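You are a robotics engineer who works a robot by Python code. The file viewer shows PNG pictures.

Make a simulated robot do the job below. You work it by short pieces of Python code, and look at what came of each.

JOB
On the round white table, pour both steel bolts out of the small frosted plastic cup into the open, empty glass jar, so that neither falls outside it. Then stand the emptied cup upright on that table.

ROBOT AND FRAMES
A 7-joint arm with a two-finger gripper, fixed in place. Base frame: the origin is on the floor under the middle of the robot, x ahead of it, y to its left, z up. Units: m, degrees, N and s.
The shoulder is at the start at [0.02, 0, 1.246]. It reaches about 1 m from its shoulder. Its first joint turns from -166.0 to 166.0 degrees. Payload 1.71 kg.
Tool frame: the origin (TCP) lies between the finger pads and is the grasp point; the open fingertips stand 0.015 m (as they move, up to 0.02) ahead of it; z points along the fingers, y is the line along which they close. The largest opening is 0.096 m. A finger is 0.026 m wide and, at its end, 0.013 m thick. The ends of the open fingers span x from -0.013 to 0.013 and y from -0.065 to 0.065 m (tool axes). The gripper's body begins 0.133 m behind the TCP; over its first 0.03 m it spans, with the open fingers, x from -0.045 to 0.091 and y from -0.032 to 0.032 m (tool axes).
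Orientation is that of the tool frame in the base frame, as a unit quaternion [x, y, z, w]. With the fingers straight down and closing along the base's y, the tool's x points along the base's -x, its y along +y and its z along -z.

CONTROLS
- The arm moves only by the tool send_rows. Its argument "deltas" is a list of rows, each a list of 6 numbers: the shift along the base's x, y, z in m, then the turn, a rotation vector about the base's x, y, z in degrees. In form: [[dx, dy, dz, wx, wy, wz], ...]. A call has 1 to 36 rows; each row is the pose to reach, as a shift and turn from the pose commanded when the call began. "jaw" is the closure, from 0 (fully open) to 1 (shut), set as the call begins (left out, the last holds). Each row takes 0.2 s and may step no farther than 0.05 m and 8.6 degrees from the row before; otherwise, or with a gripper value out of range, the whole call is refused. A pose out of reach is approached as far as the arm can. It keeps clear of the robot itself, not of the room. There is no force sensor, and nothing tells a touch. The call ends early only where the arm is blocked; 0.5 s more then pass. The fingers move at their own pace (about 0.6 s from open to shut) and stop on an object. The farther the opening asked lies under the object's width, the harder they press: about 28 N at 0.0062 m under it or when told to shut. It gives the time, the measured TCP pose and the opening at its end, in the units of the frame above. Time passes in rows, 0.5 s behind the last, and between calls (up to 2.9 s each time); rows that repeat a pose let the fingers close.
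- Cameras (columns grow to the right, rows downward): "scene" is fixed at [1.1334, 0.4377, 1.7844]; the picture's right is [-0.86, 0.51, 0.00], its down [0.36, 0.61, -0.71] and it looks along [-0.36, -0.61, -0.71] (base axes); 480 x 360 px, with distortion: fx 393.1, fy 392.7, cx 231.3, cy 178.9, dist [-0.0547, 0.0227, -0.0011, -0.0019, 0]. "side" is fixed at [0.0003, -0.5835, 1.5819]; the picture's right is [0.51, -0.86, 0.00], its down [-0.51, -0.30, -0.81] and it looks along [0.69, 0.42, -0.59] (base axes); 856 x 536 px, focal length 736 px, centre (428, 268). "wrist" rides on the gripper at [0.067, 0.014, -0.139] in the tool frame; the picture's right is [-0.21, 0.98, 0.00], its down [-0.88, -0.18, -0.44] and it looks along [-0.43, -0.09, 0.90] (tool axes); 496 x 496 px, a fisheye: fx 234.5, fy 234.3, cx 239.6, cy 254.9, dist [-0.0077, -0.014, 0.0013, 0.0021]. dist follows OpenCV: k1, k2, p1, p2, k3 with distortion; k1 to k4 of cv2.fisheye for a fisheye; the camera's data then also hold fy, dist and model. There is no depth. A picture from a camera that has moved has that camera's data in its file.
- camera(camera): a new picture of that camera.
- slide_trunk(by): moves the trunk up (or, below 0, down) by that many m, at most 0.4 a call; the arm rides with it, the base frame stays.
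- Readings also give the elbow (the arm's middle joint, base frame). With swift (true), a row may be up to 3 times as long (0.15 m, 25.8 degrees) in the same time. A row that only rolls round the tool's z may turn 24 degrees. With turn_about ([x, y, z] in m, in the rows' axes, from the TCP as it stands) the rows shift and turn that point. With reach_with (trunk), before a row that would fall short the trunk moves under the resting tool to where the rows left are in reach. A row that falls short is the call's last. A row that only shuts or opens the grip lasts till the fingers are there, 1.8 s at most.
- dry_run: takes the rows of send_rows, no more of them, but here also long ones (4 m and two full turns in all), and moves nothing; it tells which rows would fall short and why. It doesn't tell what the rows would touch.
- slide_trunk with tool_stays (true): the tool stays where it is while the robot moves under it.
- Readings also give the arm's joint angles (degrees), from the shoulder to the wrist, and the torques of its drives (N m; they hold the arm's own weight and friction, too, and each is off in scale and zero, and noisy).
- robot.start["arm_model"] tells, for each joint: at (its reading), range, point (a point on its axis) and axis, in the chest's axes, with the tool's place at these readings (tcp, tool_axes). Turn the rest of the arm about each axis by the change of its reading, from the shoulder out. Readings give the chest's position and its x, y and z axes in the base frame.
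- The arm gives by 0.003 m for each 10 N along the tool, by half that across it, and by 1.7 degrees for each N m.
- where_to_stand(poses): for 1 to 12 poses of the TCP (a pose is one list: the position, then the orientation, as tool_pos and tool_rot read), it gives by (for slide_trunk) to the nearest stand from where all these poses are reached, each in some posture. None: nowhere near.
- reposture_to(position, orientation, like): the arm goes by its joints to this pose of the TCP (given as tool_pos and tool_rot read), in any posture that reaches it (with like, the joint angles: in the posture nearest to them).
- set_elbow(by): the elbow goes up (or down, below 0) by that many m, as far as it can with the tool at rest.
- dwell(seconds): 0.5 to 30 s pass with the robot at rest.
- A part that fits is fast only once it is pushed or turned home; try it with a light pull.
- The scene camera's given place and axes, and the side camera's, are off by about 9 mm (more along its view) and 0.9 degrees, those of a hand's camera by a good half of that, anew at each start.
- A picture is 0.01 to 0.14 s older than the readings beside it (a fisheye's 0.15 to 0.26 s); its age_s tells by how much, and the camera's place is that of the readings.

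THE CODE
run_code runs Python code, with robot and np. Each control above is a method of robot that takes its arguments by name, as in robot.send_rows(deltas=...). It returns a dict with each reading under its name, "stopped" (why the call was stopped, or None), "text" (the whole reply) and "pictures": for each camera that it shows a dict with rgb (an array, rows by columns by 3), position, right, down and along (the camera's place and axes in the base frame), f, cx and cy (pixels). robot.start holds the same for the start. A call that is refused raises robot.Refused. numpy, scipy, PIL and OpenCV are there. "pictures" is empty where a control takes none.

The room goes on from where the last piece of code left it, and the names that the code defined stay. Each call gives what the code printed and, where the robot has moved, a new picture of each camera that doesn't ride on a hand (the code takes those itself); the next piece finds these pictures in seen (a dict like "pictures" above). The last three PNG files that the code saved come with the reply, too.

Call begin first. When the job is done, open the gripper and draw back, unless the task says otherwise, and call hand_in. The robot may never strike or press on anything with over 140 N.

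Request:
begin()

```text
The code runs in /workdir/runs/start0.
t: 0.0
tool_pos: [0.3852, -0.445, 1.2366]
tool_rot: [0.0, 1.0, -0.001, -0.001]
grip_width: 0.0961
joint angles: [51.0, 29.1, -2.4, 80.8, 2.0, 69.5, -53.8]
joint torques: [0.81, -23.43, -1.43, -7.67, 0.08, 0.04, -0.08]
elbow: [0.1639, -0.1815, 1.579]
trunk travel left (down, up): [-0.325, 0.061]
chest position: [0.0206, -0.0003, 1.2464]
chest axes: [[0.9999, -0.0001, -0.0166], [0.0001, 1.0, 0.0001], [0.0166, -0.0001, 0.9999]]
at 0 s; pictures: scene, side
```

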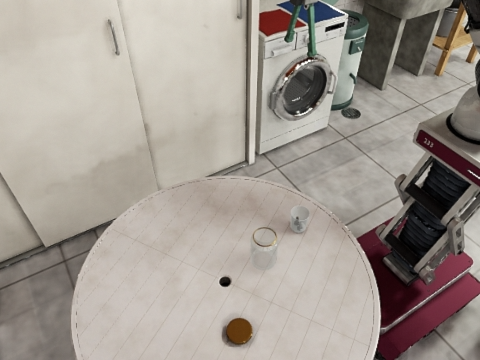

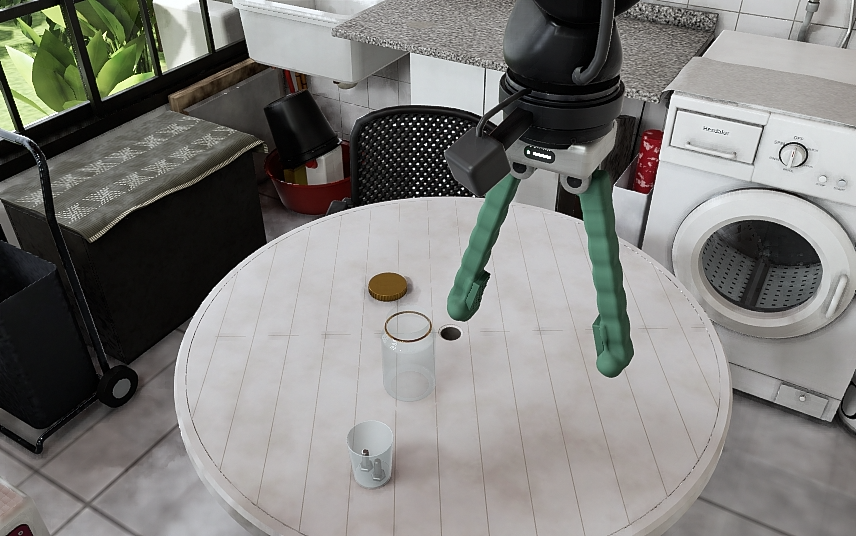

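```python
from PIL import Image
import cv2
print(robot.start.keys())
print(robot.start['text'])
print(robot.start['arm_model'])
P=robot.start['pictures']
for k,v in P.items():
    print(k,{a:b for a,b in v.items() if a!='rgb'})
def crop(rgb,x0,y0,x1,y1,s,name):
    im=Image.fromarray(rgb).crop((x0,y0,x1,y1)); im=im.resize((im.width*s,im.height*s),Image.BICUBIC); im.save(name)
crop(P['side']['rgb'],320,255,490,505,4,'a.png')
crop(P['scene']['rgb'],205,190,335,355,6,'b.png')
r=robot.camera(camera='wrist')
print(r['text'])
w=r['pictures']['wrist']
print({a:b for a,b in w.items() if a!='rgb'})
crop(w['rgb'],0,0,496,496,2,'c.png')
```

```text
dict_keys(['stopped', 'text', 't', 'tool_pos', 'tool_rot', 'grip_width', 'joint angles', 'joint torques', 'elbow', 'trunk travel left (down, up)', 'chest position', 'chest axes', 'pictures', 'arm_model'])
t: 0.0
tool_pos: [0.3852, -0.445, 1.2366]
tool_rot: [0.0, 1.0, -0.001, -0.001]
grip_width: 0.0961
joint angles: [51.0, 29.1, -2.4, 80.8, 2.0, 69.5, -53.8]
joint torques: [0.81, -23.43, -1.43, -7.67, 0.08, 0.04, -0.08]
elbow: [0.1639, -0.1815, 1.579]
trunk travel left (down, up): [-0.325, 0.061]
chest position: [0.0206, -0.0003, 1.2464]
chest axes: [[0.9999, -0.0001, -0.0166], [0.0001, 1.0, 0.0001], [0.0166, -0.0001, 0.9999]]
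{'at': [50.98, 29.1, -2.41, 80.78, 1.97, 69.52, -53.78], 'range': [[-164.0, 164.0], [-84.0, 118.0], [-147.0, 147.0], [2.0, 147.0], [-164.0, 164.0], [-115.0, 115.0], [-172.0, 172.0]], 'point': [[0.0021, 0.0001, -0.1689], [-0.0007, 0.0001, 0.0004], [0.0346, -0.0456, 0.1066], [0.137, -0.1792, 0.3358], [0.2058, -0.2708, 0.3365], [0.3354, -0.4444, 0.2607], [0.3377, -0.4445, 0.1908]], 'axis': [[0.0166, -0.0001, -0.9999], [0.7768, 0.6296, 0.0128], [0.2917, -0.3778, 0.8787], [0.7996, 0.6004, -0.0072], [0.5648, -0.7562, -0.3303], [0.8062, 0.5911, 0.0252], [0.0325, -0.0018, -0.9995]], 'slides': [False, False, False, False, False, False, False], 'tcp': [0.3438, -0.4448, 0.0039], 'tool_axes': [[-0.9995, -0.0003, -0.0325], [-0.0002, 1.0, -0.0018], [0.0325, -0.0018, -0.9995]]}
scene {'position': array([1.1334, 0.4377, 1.7844]), 'right': array([-0.8607,  0.5091,  0.    ]), 'down': array([ 0.3594,  0.6076, -0.7083]), 'along': array([-0.3606, -0.6096, -0.706 ]), 'f': 393.1, 'cx': 231.3, 'cy': 178.9, 'fy': 392.7, 'dist': array([-0.0547,  0.0227, -0.0011, -0.0019,  0.    ]), 'model': 'radial', 'age_s': 0.044}
wrist {'position': array([ 0.3183, -0.431 ,  1.3774]), 'right': array([ 0.206 ,  0.9786, -0.0024]), 'down': array([ 0.877 , -0.1835,  0.4441]), 'along': array([ 0.4342, -0.0936, -0.896 ]), 'f': 234.5, 'cx': 239.6, 'cy': 254.9, 'fy': 234.3, 'dist': array([-0.0077, -0.014 ,  0.0013,  0.0021]), 'model': 'fisheye', 'age_s': 0.208}
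side {'position': array([ 3.0000e-04, -5.8350e-01,  1.5819e+00]), 'right': array([ 0.5144, -0.8575,  0.    ]), 'down': array([-0.5056, -0.3033, -0.8077]), 'along': array([ 0.6927,  0.4155, -0.5896]), 'f': 736.3, 'cx': 428.0, 'cy': 268.0, 'age_s': 0.033}
taken
{'position': array([ 0.3183, -0.431 ,  1.3774]), 'right': array([ 0.206 ,  0.9786, -0.0024]), 'down': array([ 0.877 , -0.1835,  0.4441]), 'along': array([ 0.4342, -0.0936, -0.896 ]), 'f': 234.5, 'cx': 239.6, 'cy': 254.9, 'fy': 234.3, 'dist': array([-0.0077, -0.014 ,  0.0013,  0.0021]), 'model': 'fisheye', 'age_s': 0.208}
at 0 s; pictures: a.png, b.png, c.png
```

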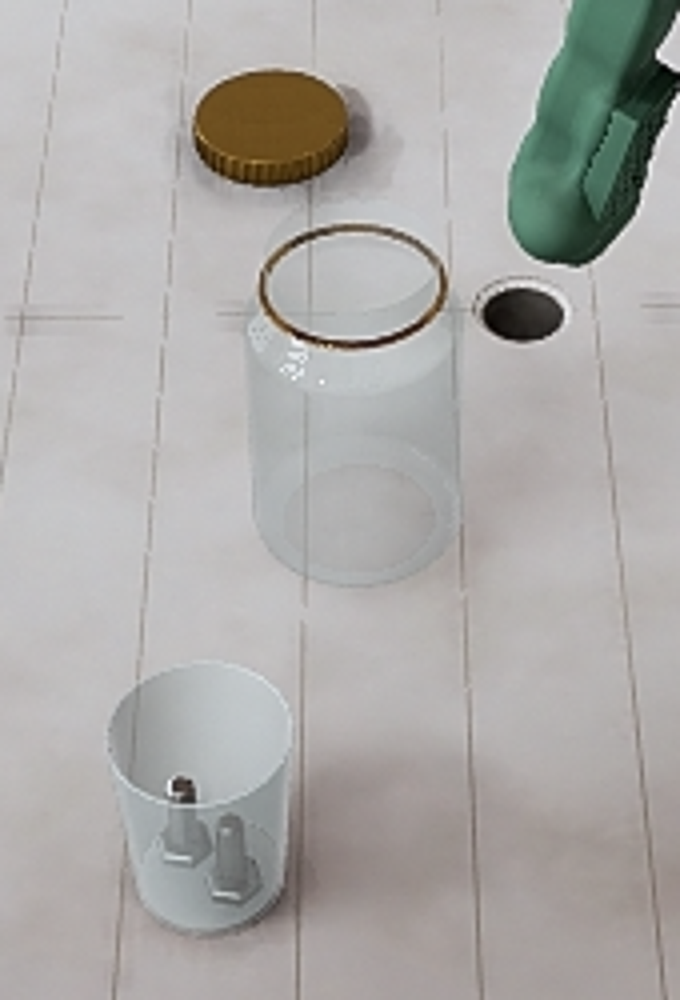

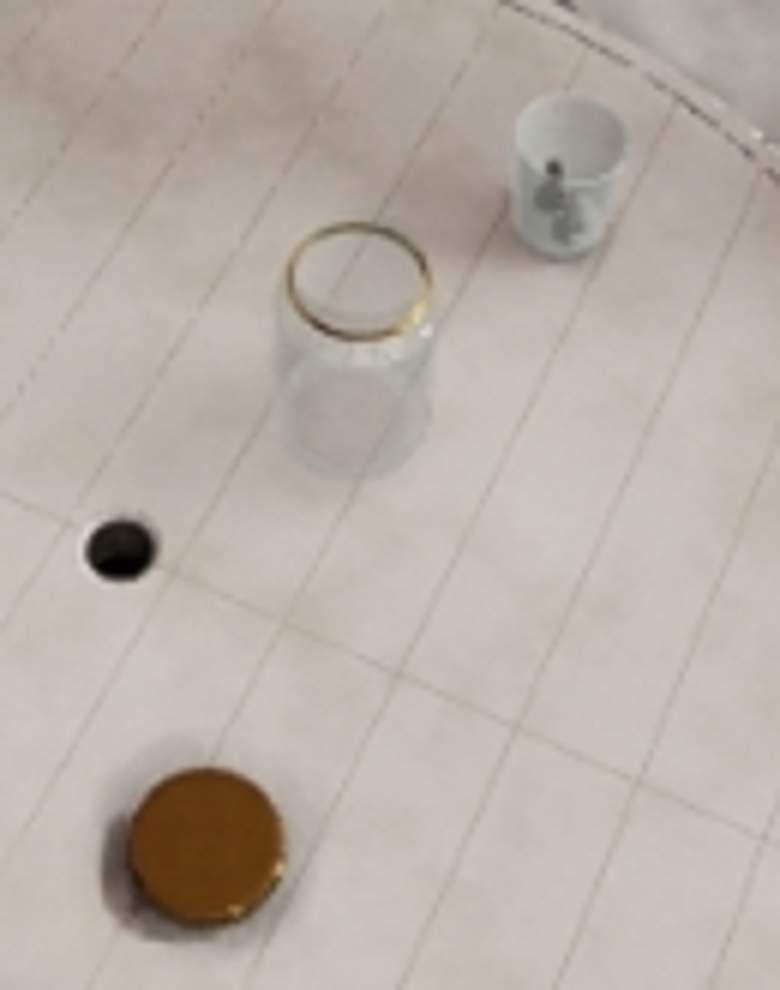

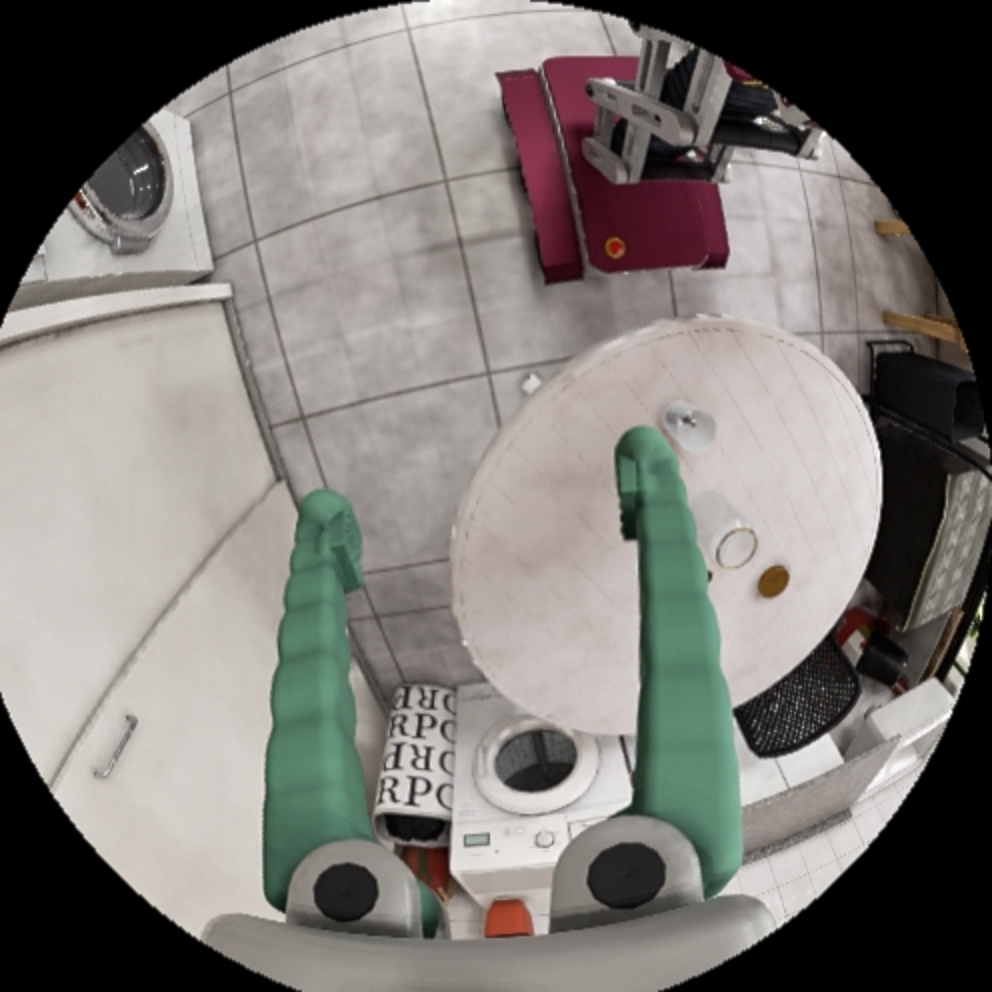

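```python
from scipy.spatial.transform import Rotation as Rot
def ray(c,u,v):
    K=np.array([[c['f'],0,c['cx']],[0,c.get('fy',c['f']),c['cy']],[0,0,1.]])
    p=np.array([[[u,v]]],float)
    if c.get('model')=='fisheye':
        n=cv2.fisheye.undistortPoints(p,K,np.array(c['dist'],float))[0,0]
    elif 'dist' in c:
        n=cv2.undistortPoints(p,K,np.array(c['dist'],float))[0,0]
    else: n=np.array([(u-c['cx'])/c['f'],(v-c['cy'])/c['f']])
    d=n[0]*np.array(c['right'])+n[1]*np.array(c['down'])+np.array(c['along'])
    return np.array(c['position'],float),d/np.linalg.norm(d)
def proj(c,X):
    X=np.atleast_2d(X)-np.array(c['position'])
    Y=np.stack([X@c['right'],X@c['down'],X@c['along']],1)
    K=np.array([[c['f'],0,c['cx']],[0,c.get('fy',c['f']),c['cy']],[0,0,1.]])
    if c.get('model')=='fisheye':
        r=np.hypot(Y[:,0],Y[:,1]); th=np.arctan2(r,Y[:,2]); k=c['dist']
        td=th*(1+k[0]*th**2+k[1]*th**4+k[2]*th**6+k[3]*th**8)
        return np.stack([K[0,0]*td*Y[:,0]/r+K[0,2],K[1,1]*td*Y[:,1]/r+K[1,2]],1)
    return cv2.projectPoints(Y.reshape(-1,1,3),np.zeros(3),np.zeros(3),K,np.array(c.get('dist',np.zeros(5)),float))[0].reshape(-1,2)
def tri(rs):
    A=np.zeros((3,3));b=np.zeros(3)
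    for o,d in rs:
        M=np.eye(3)-np.outer(d,d);A+=M;b+=M@o
    X=np.linalg.solve(A,b)
    return X,[round(float(np.linalg.norm(np.cross(X-o,d))),4) for o,d in rs]
def onz(c,u,v,z):
    o,d=ray(c,u,v);return o+d*(z-o[2])/d[2]
S0,C0,W0=P['side'],P['scene'],w
fs=lambda x,y:(320+x/4-.5,255+y/4-.5)
fc=lambda x,y:(205+x/6-.5,190+y/6-.5)
fw=lambda x,y:(x/2-.5,y/2-.5)
for n,a,b,c in [('jar rim',(353,286),(360,281),(737,548)),('cup rim',(200,733),(570,137),(694,428)),('hole',(523,312),(121,548),None),('lid',(271,116),(207,845),(774,581)),('cup bot',(212,885),(560,222),None),('jar bot',(358,515),(352,410),None)]:
    rs=[ray(S0,*fs(*a)),ray(C0,*fc(*b))]
    print(n,tri(rs))
    if c: print('   ',tri(rs+[ray(W0,*fw(*c))]))
```

```text
jar rim (array([ 0.70232679, -0.11666761,  0.85678234]), [0.009, 0.009])
    (array([ 0.70420681, -0.12186011,  0.85428792]), [0.0056, 0.0137, 0.0102])
cup rim (array([ 0.52798435, -0.16551483,  0.80902389]), [0.008, 0.008])
    (array([ 0.52912457, -0.17108042,  0.80567449]), [0.0055, 0.0128, 0.0105])
hole (array([ 0.84206818, -0.1121261 ,  0.73622704]), [0.0102, 0.0102])
lid (array([0.88851752, 0.04815384, 0.75085314]), [0.0093, 0.0093])
    (array([0.89021572, 0.04194557, 0.74449311]), [0.0084, 0.0143, 0.0123])
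cup bot (array([ 0.52472004, -0.16638426,  0.73262151]), [0.0098, 0.0098])
jar bot (array([ 0.69857022, -0.11829502,  0.74035934]), [0.0097, 0.0097])
at 0 s; pictures: none, as the robot has not moved
```

```python
last=robot.start
def pose(r=None):
    r=r or last
    return np.array(r['tool_pos'],float),Rot.from_quat(r['tool_rot'])
def rows_to(p1,R1,step=0.03,ang=6.0,p0=None,R0=None,ease=True):
    if p0 is None: p0,R0=pose()
    dp=np.array(p1)-p0; rv=(R1*R0.inv()).as_rotvec(degrees=True)
    n=int(max(2,np.ceil(np.linalg.norm(dp)/step),np.ceil(np.linalg.norm(rv)/ang)))
    s=np.arange(1,n+1)/n
    if ease: s=0.7*s+0.3*(0.5-0.5*np.cos(np.pi*s))
    return [list(np.r_[dp*k,rv*k]) for k in s]
def show(r):
    print('pos',r['tool_pos'],'rot',r['tool_rot'],'w',r['grip_width'],'stop',r['stopped'],'q',r['joint angles'],'t',r['t'])
def go(p1,R1=None,step=0.03,ang=6.0,jaw=None):
    global last
    if R1 is None: R1=pose()[1]
    rows=rows_to(p1,R1,step,ang)
    assert len(rows)<=35,len(rows)
    rows.append(rows[-1])
    kw={} if jaw is None else {'jaw':jaw}
    last=robot.send_rows(deltas=[[float(x) for x in r] for r in rows],**kw); show(last); return last
views=[]
def snap(name=None,s=2):
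    global last
    last=robot.dwell(seconds=0.5)
    c=robot.camera(camera='wrist')['pictures']['wrist']
    c=dict(c); c['tp'],c['tR']=pose()
    views.append(c)
    if name: crop(c['rgb'],0,0,496,496,s,name)
    return c
Rdown=Rot.from_quat([0,1,0,0])
go([0.50,-0.17,1.0],Rdown)
print(last['text'])
c=snap('a.png')
```

```text
pos [0.4987, -0.1707, 1.0031] rot [0.0, 1.0, -0.001, -0.001] w 0.0961 stop None q [20.0, 38.6, -0.5, 110.2, 1.0, 30.4, -21.2] t 3.8
t: 3.8
tool_pos: [0.4987, -0.1707, 1.0031]
tool_rot: [0.0, 1.0, -0.001, -0.001]
grip_width: 0.0961
joint angles: [20.0, 38.6, -0.5, 110.2, 1.0, 30.4, -21.2]
joint torques: [1.04, -23.82, -0.86, -4.42, 0.09, 0.0, -0.08]
elbow: [0.2833, -0.0967, 1.5392]
joints allow a turn about the tool's z of: [240.0, -200.0]
trunk travel left (down, up): [-0.325, 0.061]
chest position: [0.0209, -0.0002, 1.2464]
chest axes: [[0.9999, -0.0001, -0.0167], [0.0001, 1.0, 0.0], [0.0167, 0.0, 0.9999]]
at 4 s; pictures: scene, side, a.png
```

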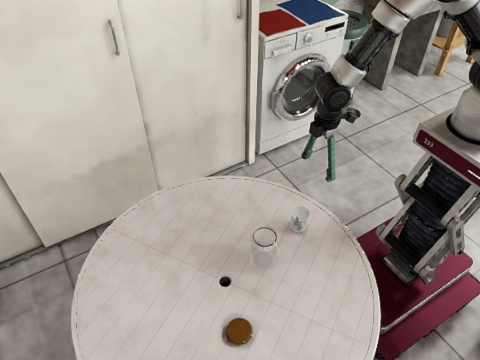

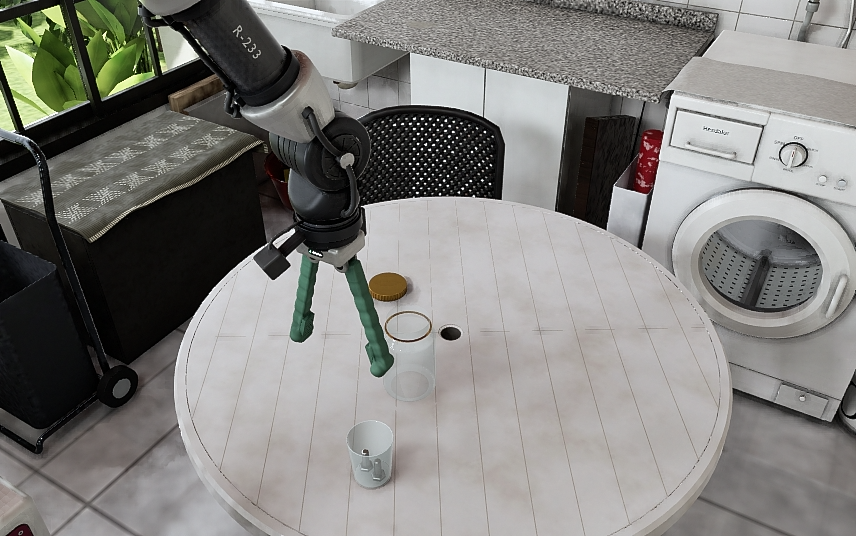

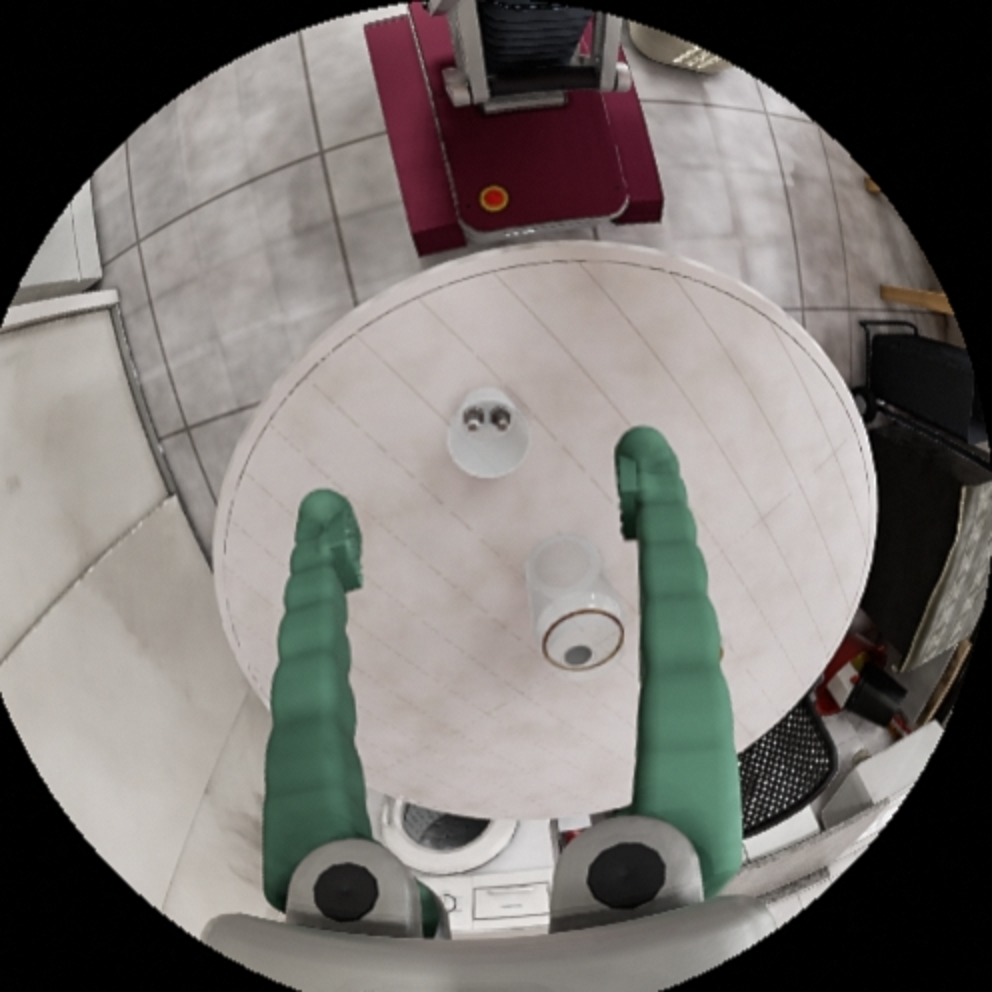

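```python
Rz=lambda a:Rot.from_euler('z',a,degrees=True)
go([0.70,-0.12,0.95],Rdown); snap('a.png')
go([0.63,-0.13,0.95],Rz(90)*Rdown); snap('b.png')
go([0.56,-0.16,0.93],Rz(175)*Rdown); snap('c.png')
```

```text
pos [0.7024, -0.1191, 0.9502] rot [0.0, 1.0, 0.001, 0.001] w 0.0961 stop None q [9.6, 63.7, -1.2, 63.2, 1.7, 52.1, -11.2] t 6.6
pos [0.6271, -0.13, 0.9487] rot [0.707, -0.707, -0.002, 0.002] w 0.0961 stop None q [23.4, 56.6, 18.2, 83.7, -22.5, 42.7, -86.5] t 10.5
pos [0.5607, -0.1604, 0.9291] rot [0.999, -0.044, -0.001, -0.002] w 0.0961 stop None q [40.5, 57.7, 34.8, 97.5, -47.6, 39.9, -155.5] t 14.3
at 15 s; pictures: scene, side, a.png, b.png, c.png
```

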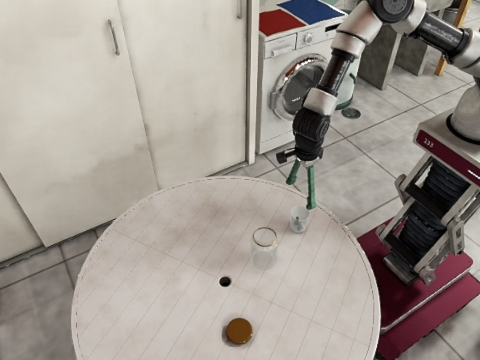

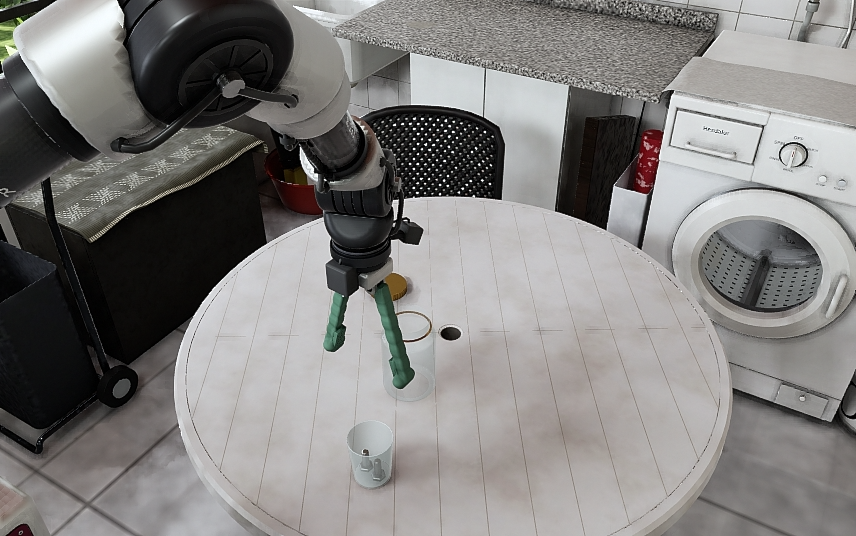

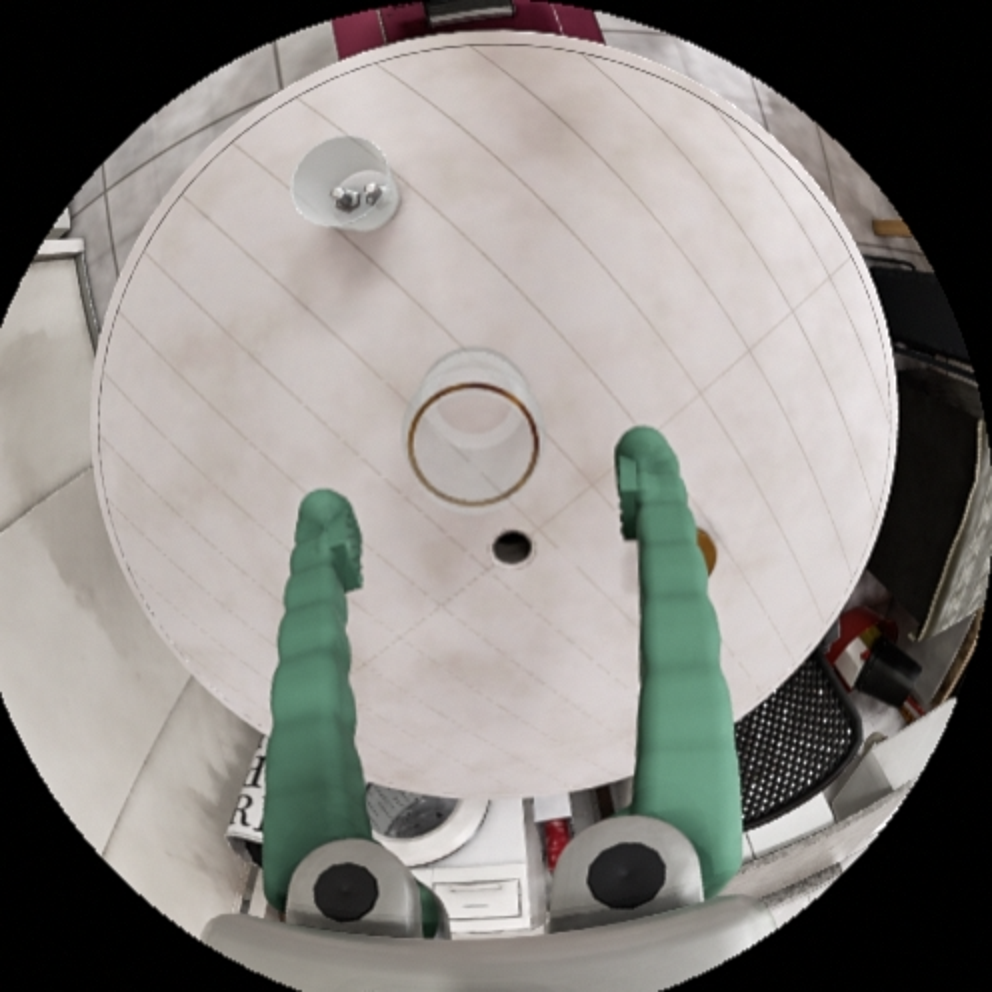

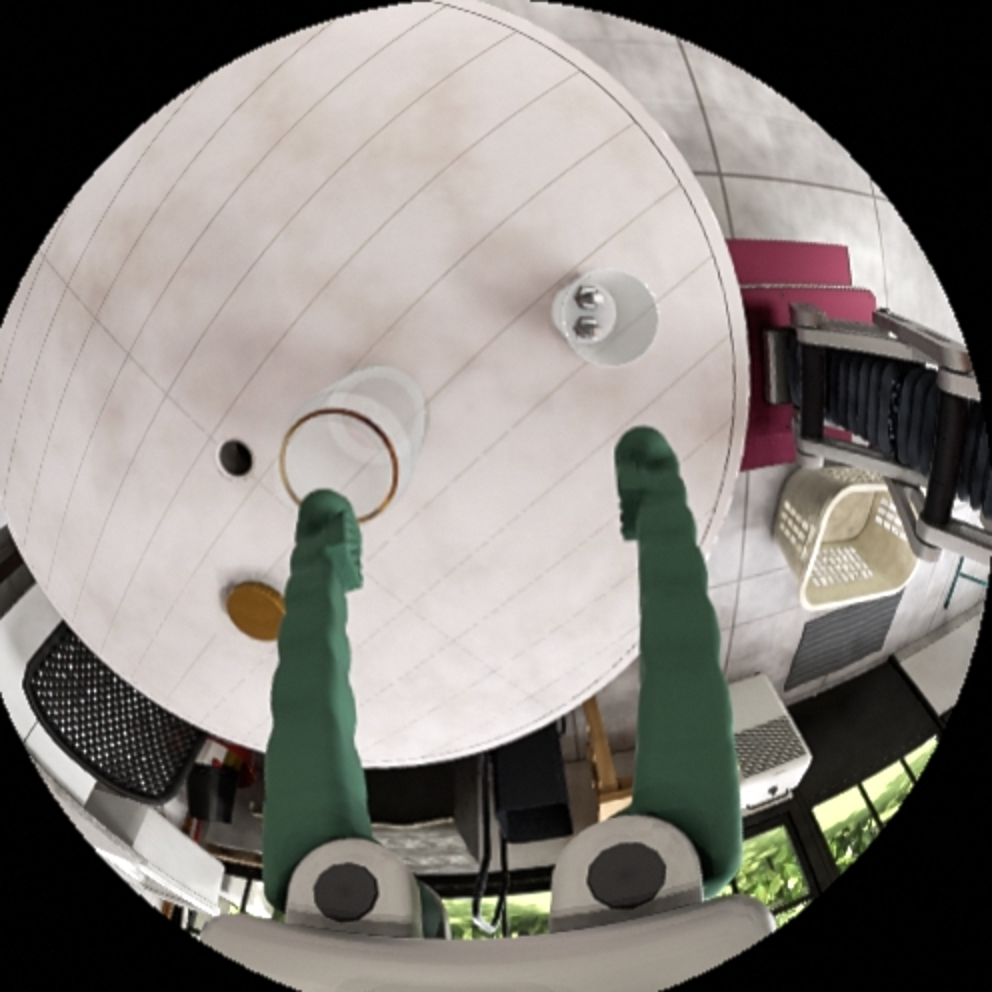

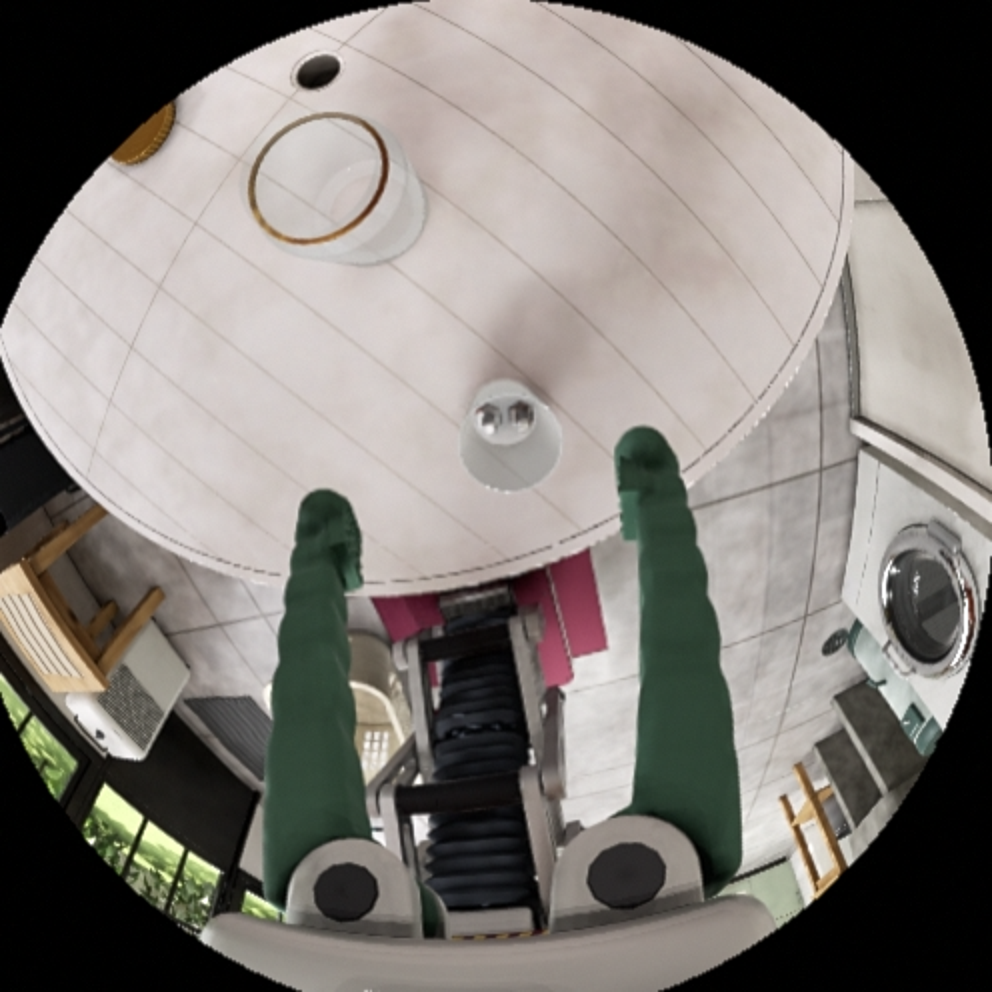

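```python
cc=[(244,217),(172,92),(303,158),(255,217)]
M=Image.new('RGB',(1280,1280))
for i,(c,(u,v)) in enumerate(zip(views,cc)):
    im=Image.fromarray(c['rgb']).crop((u-32,v-32,u+32,v+32)).resize((640,640),Image.BICUBIC)
    a=np.clip((np.array(im).astype(float)-110)*2.0,0,255).astype(np.uint8)
    M.paste(Image.fromarray(a),((i%2)*640,(i//2)*640))
M.save('a.png')
```

```text
at 15 s; pictures: a.png
```

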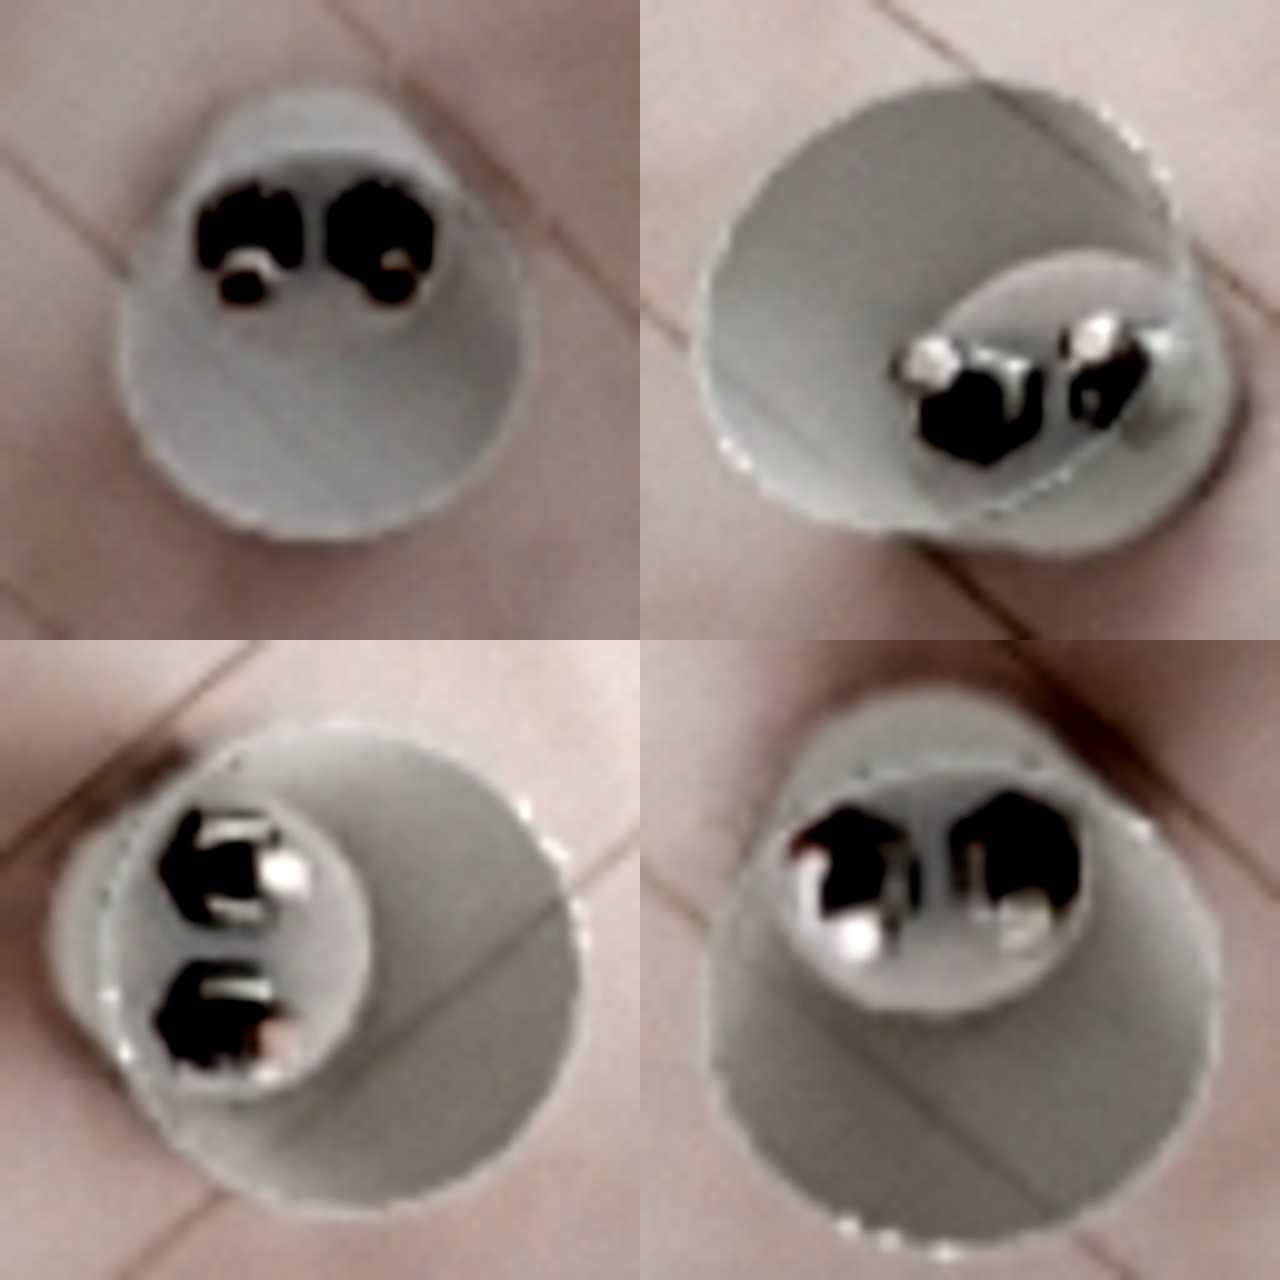

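```python
from scipy.optimize import least_squares
def cv_(i,pts):
    u,v=cc[i]; return np.array([(u-32+(x-(i%2)*640)/10-.5, v-32+(y-(i//2)*640)/10-.5) for x,y in pts])
cuprim={0:cv_(0,[(120,350),(150,460),(230,520),(325,540),(430,512),(500,450),(533,345),(505,245),(320,148),(145,250)]),
1:cv_(1,[(697,350),(740,460),(820,510),(900,528),(990,513),(1065,478),(1150,390),(1182,250),(1165,177),(1110,110),(990,80),(860,118),(745,220)]),
2:cv_(2,[(103,950),(112,995),(127,1055),(220,1185),(340,1217),(480,1170),(560,1070),(582,950),(560,855),(523,803),(440,742),(345,722),(235,755),(140,835)]),
3:cv_(3,[(703,1000),(745,1140),(850,1228),(947,1252),(1080,1222),(1180,1130),(1220,990),(1140,828),(1040,772),(950,758),(860,778),(760,850)])}
cupbot={0:cv_(0,[(320,87),(250,105),(390,105)]),
1:cv_(1,[(1235,390),(1205,480),(1130,535),(1050,556)]),
2:cv_(2,[(50,940),(65,870),(70,1010)]),
3:cv_(3,[(935,687),(850,713),(1020,713)])}
def goldpts(c,box,thr=28):
    x0,y0,x1,y1=box; a=c['rgb'][y0:y1,x0:x1].astype(int)
    m=(a[...,0]-a[...,2]>thr)&(a[...,1]-a[...,2]>10)
    yy,xx=np.nonzero(m); return np.stack([xx+x0,yy+y0],1).astype(float)
jarrim={0:goldpts(views[0],(268,300,314,338),22),1:goldpts(views[1],(200,188,274,256)),2:goldpts(views[2],(136,200,203,264)),3:goldpts(views[3],(120,52,198,126))}
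print({k:len(v) for k,v in jarrim.items()})
hole={0:(578,655),1:(513,547),2:(235,457),3:(318,70)}
hole={k:fw(*v) for k,v in hole.items()}
def corr(c,x):
    # x: shift (tool axes) and rotvec (tool axes, rad)
    d=dict(c); R=c['tR'] if 'tR' in c else Rot.identity()
    d['position']=np.array(c['position'])+R.apply(x[:3])
    Q=Rot.from_rotvec(R.apply(x[3:6]))
    for k in('right','down','along'): d[k]=Q.apply(c[k])
    return d
th=np.linspace(0,2*np.pi,181)
def circ(p): return np.stack([p[0]+p[3]*np.cos(th),p[1]+p[3]*np.sin(th),p[2]+0*th],1)
def dcurve(uv,pts):
    A=uv[:-1];B=uv[1:];D=B-A
    t=np.clip(((pts[:,None]-A)*D).sum(2)/(D*D).sum(1),0,1)
    E=pts[:,None]-(A+t[...,None]*D); n=np.linalg.norm(E,axis=2); j=n.argmin(1); i=np.arange(len(pts))
    return n[i,j]*np.sign(E[i,j,0]*D[j,1]-E[i,j,1]*D[j,0])
s_cup=np.array([fs(*p) for p in [(109,735),(130,690),(205,662),(270,682),(292,725),(265,778),(190,806),(130,785)]])
s_bot=np.array([fs(*p) for p in [(205,937),(160,922),(260,920)]])
s_jar=goldpts(S0,(380,306,436,346),22)
c_cup=np.array([fc(*p) for p in [(514,135),(565,93),(627,140),(575,181)]])
c_jar=goldpts(C0,(250,224,280,250),25)
def res(x):
    cam=x[:6];J=x[6:10];Cp=x[10:14];H=x[14:17];rb=x[17]; r=[]
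    Cb=[Cp[0],Cp[1],H[2],rb]
    for i in range(4):
        c=corr(views[i],cam)
        r+=list(dcurve(proj(c,circ(J)),jarrim[i])*np.sqrt(12/len(jarrim[i])))
        r+=list(dcurve(proj(c,circ(Cp)),cuprim[i]))
        r+=list(dcurve(proj(c,circ(Cb)),cupbot[i]))
        r+=list((proj(c,H)[0]-hole[i])*1.5)
    s=corr(S0,x[18:24]);k=corr(C0,x[24:30])
    r+=list(dcurve(proj(s,circ(J)),s_jar)*np.sqrt(12/len(s_jar)))+list(dcurve(proj(s,circ(Cp)),s_cup))+list(dcurve(proj(s,circ(Cb)),s_bot))+list(proj(s,H)[0]-fs(523,312))
    r+=list(dcurve(proj(k,circ(J)),c_jar)*np.sqrt(8/len(c_jar)))+list(dcurve(proj(k,circ(Cp)),c_cup))+list(proj(k,H)[0]-fc(121,548))
    r+=list(cam[:3]/0.004*0.5)+list(cam[3:]/0.006*0.5)
    for o in(18,24): r+=list(x[o:o+3]/0.008*0.5)+list(x[o+3:o+6]/0.012*0.5)
    return np.array(r)
x0=np.r_[np.zeros(6),0.703,-0.12,0.855,0.034,0.528,-0.168,0.807,0.031,0.842,-0.112,0.735,0.024,np.zeros(12)]
sol=least_squares(res,x0,x_scale=0.01,loss='soft_l1');x=sol.x
np.set_printoptions(precision=4,suppress=True)
print('cam',x[:6],'\njar',x[6:10],'\ncup',x[10:14],'\nhole',x[14:17],'rb',x[17],'\nside',x[18:24],'\nscene',x[24:],np.sqrt(np.mean(sol.fun**2)))
XW,XS,XC=x[:6],x[18:24],x[24:30];JAR=x[6:10].copy();CUP=x[10:14].copy();ZT=x[16];RB=x[17]
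```

```text
{0: 66, 1: 443, 2: 365, 3: 696}
cam [ 0.0009 -0.0016  0.002  -0.0034 -0.0008 -0.0115] 
jar [ 0.712  -0.1239  0.8472  0.0339] 
cup [ 0.5383 -0.1719  0.8001  0.0311] 
hole [ 0.8547 -0.1178  0.7221] rb 0.024942644644945184 
side [ 0.0144  0.0003 -0.0061 -0.001   0.0097  0.002 ] 
scene [ 0.0055 -0.002   0.006  -0.0028 -0.0131  0.0048] 0.19197447879205204
at 15 s; pictures: none, as the robot has not moved
```

```python
def Rap(az,p):
    a,p=np.radians([az,p])
    z=np.array([np.cos(p)*np.cos(a),np.cos(p)*np.sin(a),-np.sin(p)]);x=np.array([np.sin(p)*np.cos(a),np.sin(p)*np.sin(a),np.cos(p)])
    return Rot.from_matrix(np.stack([x,np.cross(z,x),z],1))
go([0.52,-0.19,0.98],Rz(20)*Rdown,ang=7)
go([0.52,-0.19,0.96],Rz(-100)*Rdown,ang=7); snap()
def dry(poses):
    p0,R0=pose()
    rows=[[float(v) for v in np.r_[np.array(p)-p0,(R*R0.inv()).as_rotvec(degrees=True)]] for p,R in poses]
    r=robot.dry_run(deltas=rows); print(r['text']); return r
G=np.array([CUP[0],CUP[1],ZT+0.042])
def pourpose(az,tilt,p0=20,h=0.008,back=0.012):
    R=Rap(az,p0+tilt); Rg=Rap(0,p0)
    lip_t=Rg.inv().apply([CUP[3],0,CUP[2]-G[2]])
    u=np.array([np.cos(np.radians(az)),np.sin(np.radians(az)),0])
    lip=JAR[:3]-back*u+[0,0,h]
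    return lip-R.apply(lip_t),R
for azg,azs in [(45,[55,65,75,85,90,95,100,105]),(45,[60,70,80,90,90,90,90,90])]:
    Rg=Rap(azg,20)
    ps=[(G-0.09*Rg.apply([0,0,1])+[0,0,0.08],Rg),(G-0.09*Rg.apply([0,0,1]),Rg),(G,Rg),(G+[0,0,0.15],Rg)]
    ps+=[pourpose(a,t,h=h) for a,t,h in zip(azs,[0,25,50,75,95,110,125,140],[.09,.08,.05,.02,.01,.008,.008,.008])]
    dry(ps)
```

```text
pos [0.5206, -0.1904, 0.9791] rot [-0.174, 0.985, 0.002, -0.002] w 0.0961 stop None q [22.5, 43.6, 1.2, 104.2, -0.9, 31.5, -40.9] t 20.0
pos [0.5188, -0.1871, 0.9598] rot [0.768, 0.641, -0.002, 0.0] w 0.0961 stop None q [1.5, 49.3, -27.9, 104.6, 38.2, 35.1, 47.3] t 24.0
every row is in reach
every row is in reach
at 24 s; pictures: scene, side
```

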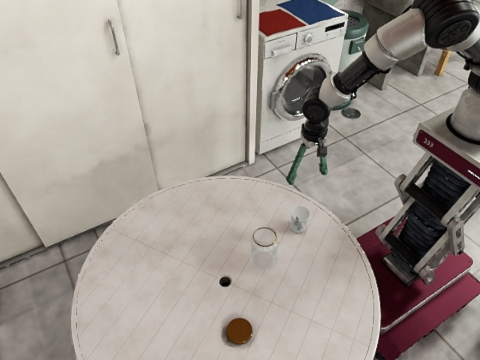

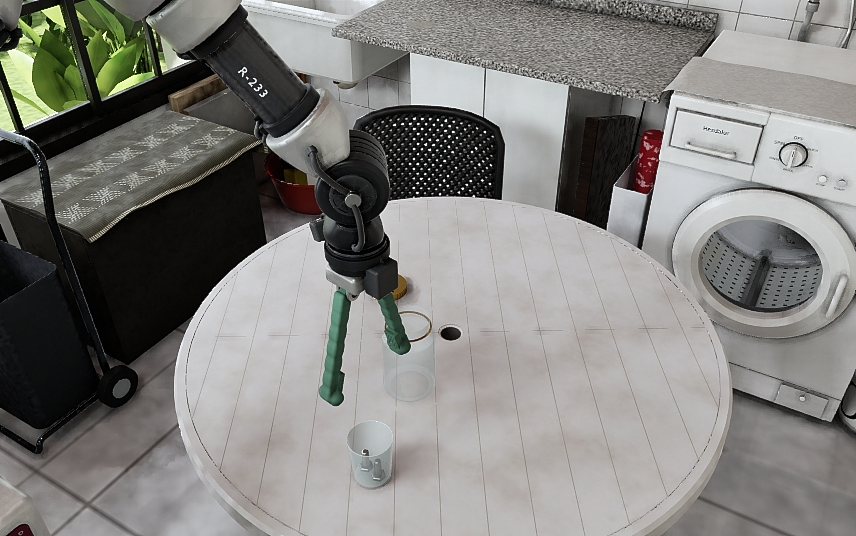

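```python
AZG,PG=45,22
Rg=Rap(AZG,PG); zg=Rg.apply([0,0,1])
go(G-0.10*zg+[0,0,0.08],Rg,step=0.02,ang=5); snap('a.png')
print(last['text'])
```

```text
pos [0.4745, -0.2382, 0.8828] rot [0.764, 0.319, 0.518, -0.215] w 0.0961 stop None q [61.2, 75.5, 6.0, 96.1, 71.0, 65.8, 9.7] t 28.9
t: 29.4
tool_pos: [0.4748, -0.2379, 0.8827]
tool_rot: [0.764, 0.318, 0.519, -0.214]
grip_width: 0.0961
joint angles: [61.1, 75.5, 6.0, 96.1, 71.0, 65.8, 9.7]
joint torques: [0.77, -27.19, 0.96, -1.94, 0.26, 1.27, -0.05]
elbow: [0.2151, -0.3468, 1.3107]
trunk travel left (down, up): [-0.325, 0.061]
chest position: [0.0194, -0.0005, 1.2465]
chest axes: [[0.9999, 0.0, -0.0166], [0.0, 1.0, 0.0001], [0.0166, -0.0001, 0.9999]]
at 29 s; pictures: scene, side, a.png
```

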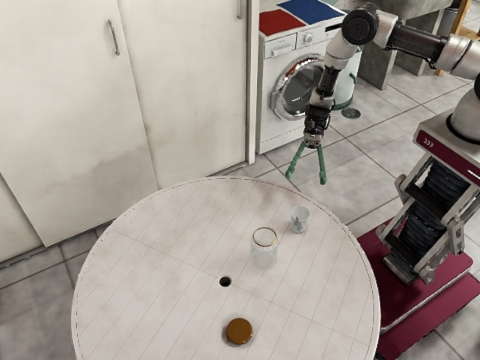

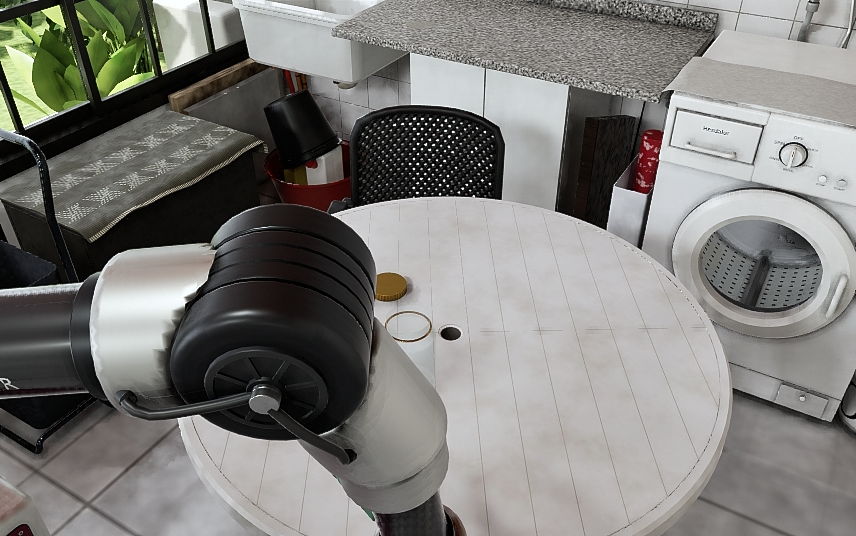

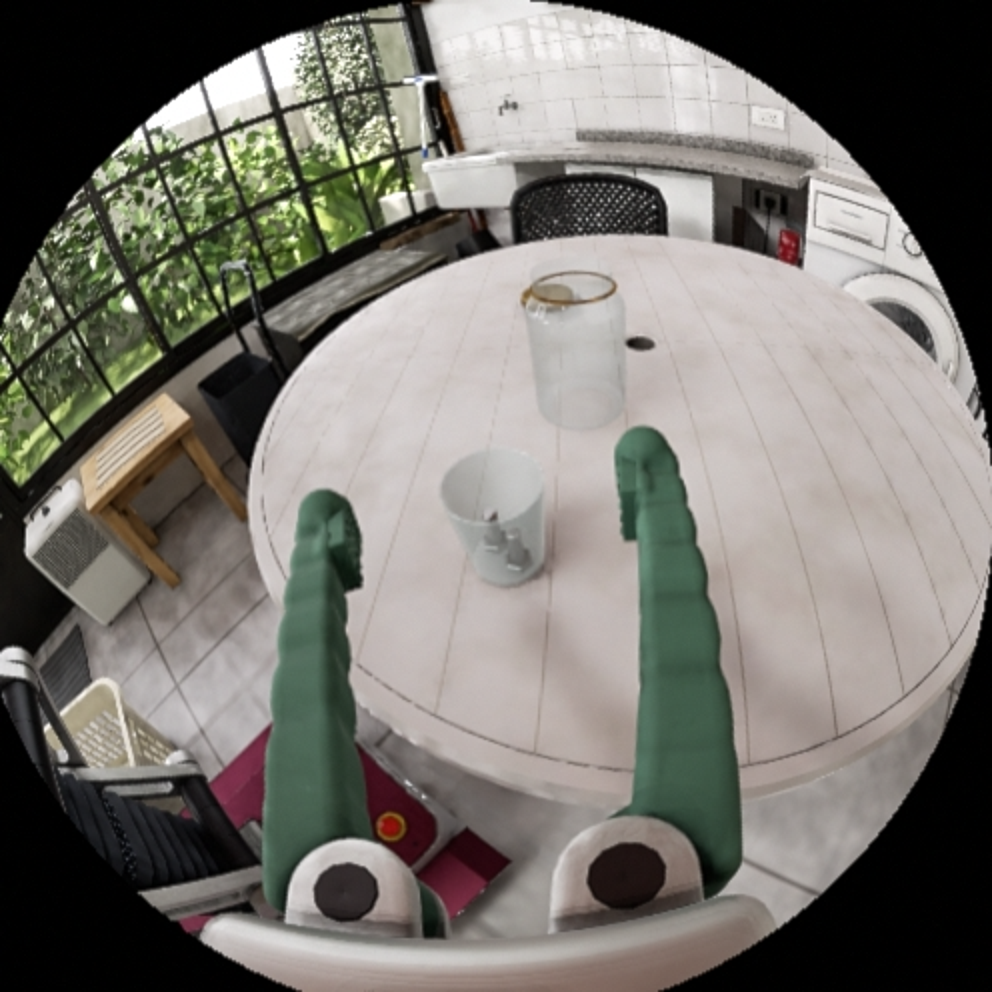

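```python
from PIL import ImageDraw
def overlay(c,curves,box,s,name=None,X=None):
    cc_=corr(c,XW if X is None else X)
    x0,y0,x1,y1=box
    im=Image.fromarray(c['rgb']).crop(box).resize(((x1-x0)*s,(y1-y0)*s),Image.BICUBIC);d=ImageDraw.Draw(im)
    for cv,col in curves:
        uv=(proj(cc_,cv)+.5-[x0,y0])*s
        for u,v in uv[::(5 if len(uv)>50 else 1)]: d.ellipse([u-1.2,v-1.2,u+1.2,v+1.2],fill=col)
    if name: im.save(name)
    return im
cur=lambda:[(circ(JAR),'blue'),(circ(CUP),'red'),(circ([CUP[0],CUP[1],ZT,RB]),'red')]
overlay(views[-1],cur(),(205,120,345,305),6,'a.png')
go(G-0.075*zg,Rg,step=0.015); c=snap()
overlay(c,cur(),(185,85,350,290),6,'b.png')
```

```text
pos [0.4878, -0.2212, 0.7908] rot [0.765, 0.321, 0.515, -0.215] w 0.0961 stop None q [59.1, 87.9, 7.0, 85.4, 72.1, 63.7, 8.3] t 31.4
at 32 s; pictures: scene, side, a.png, b.png
```

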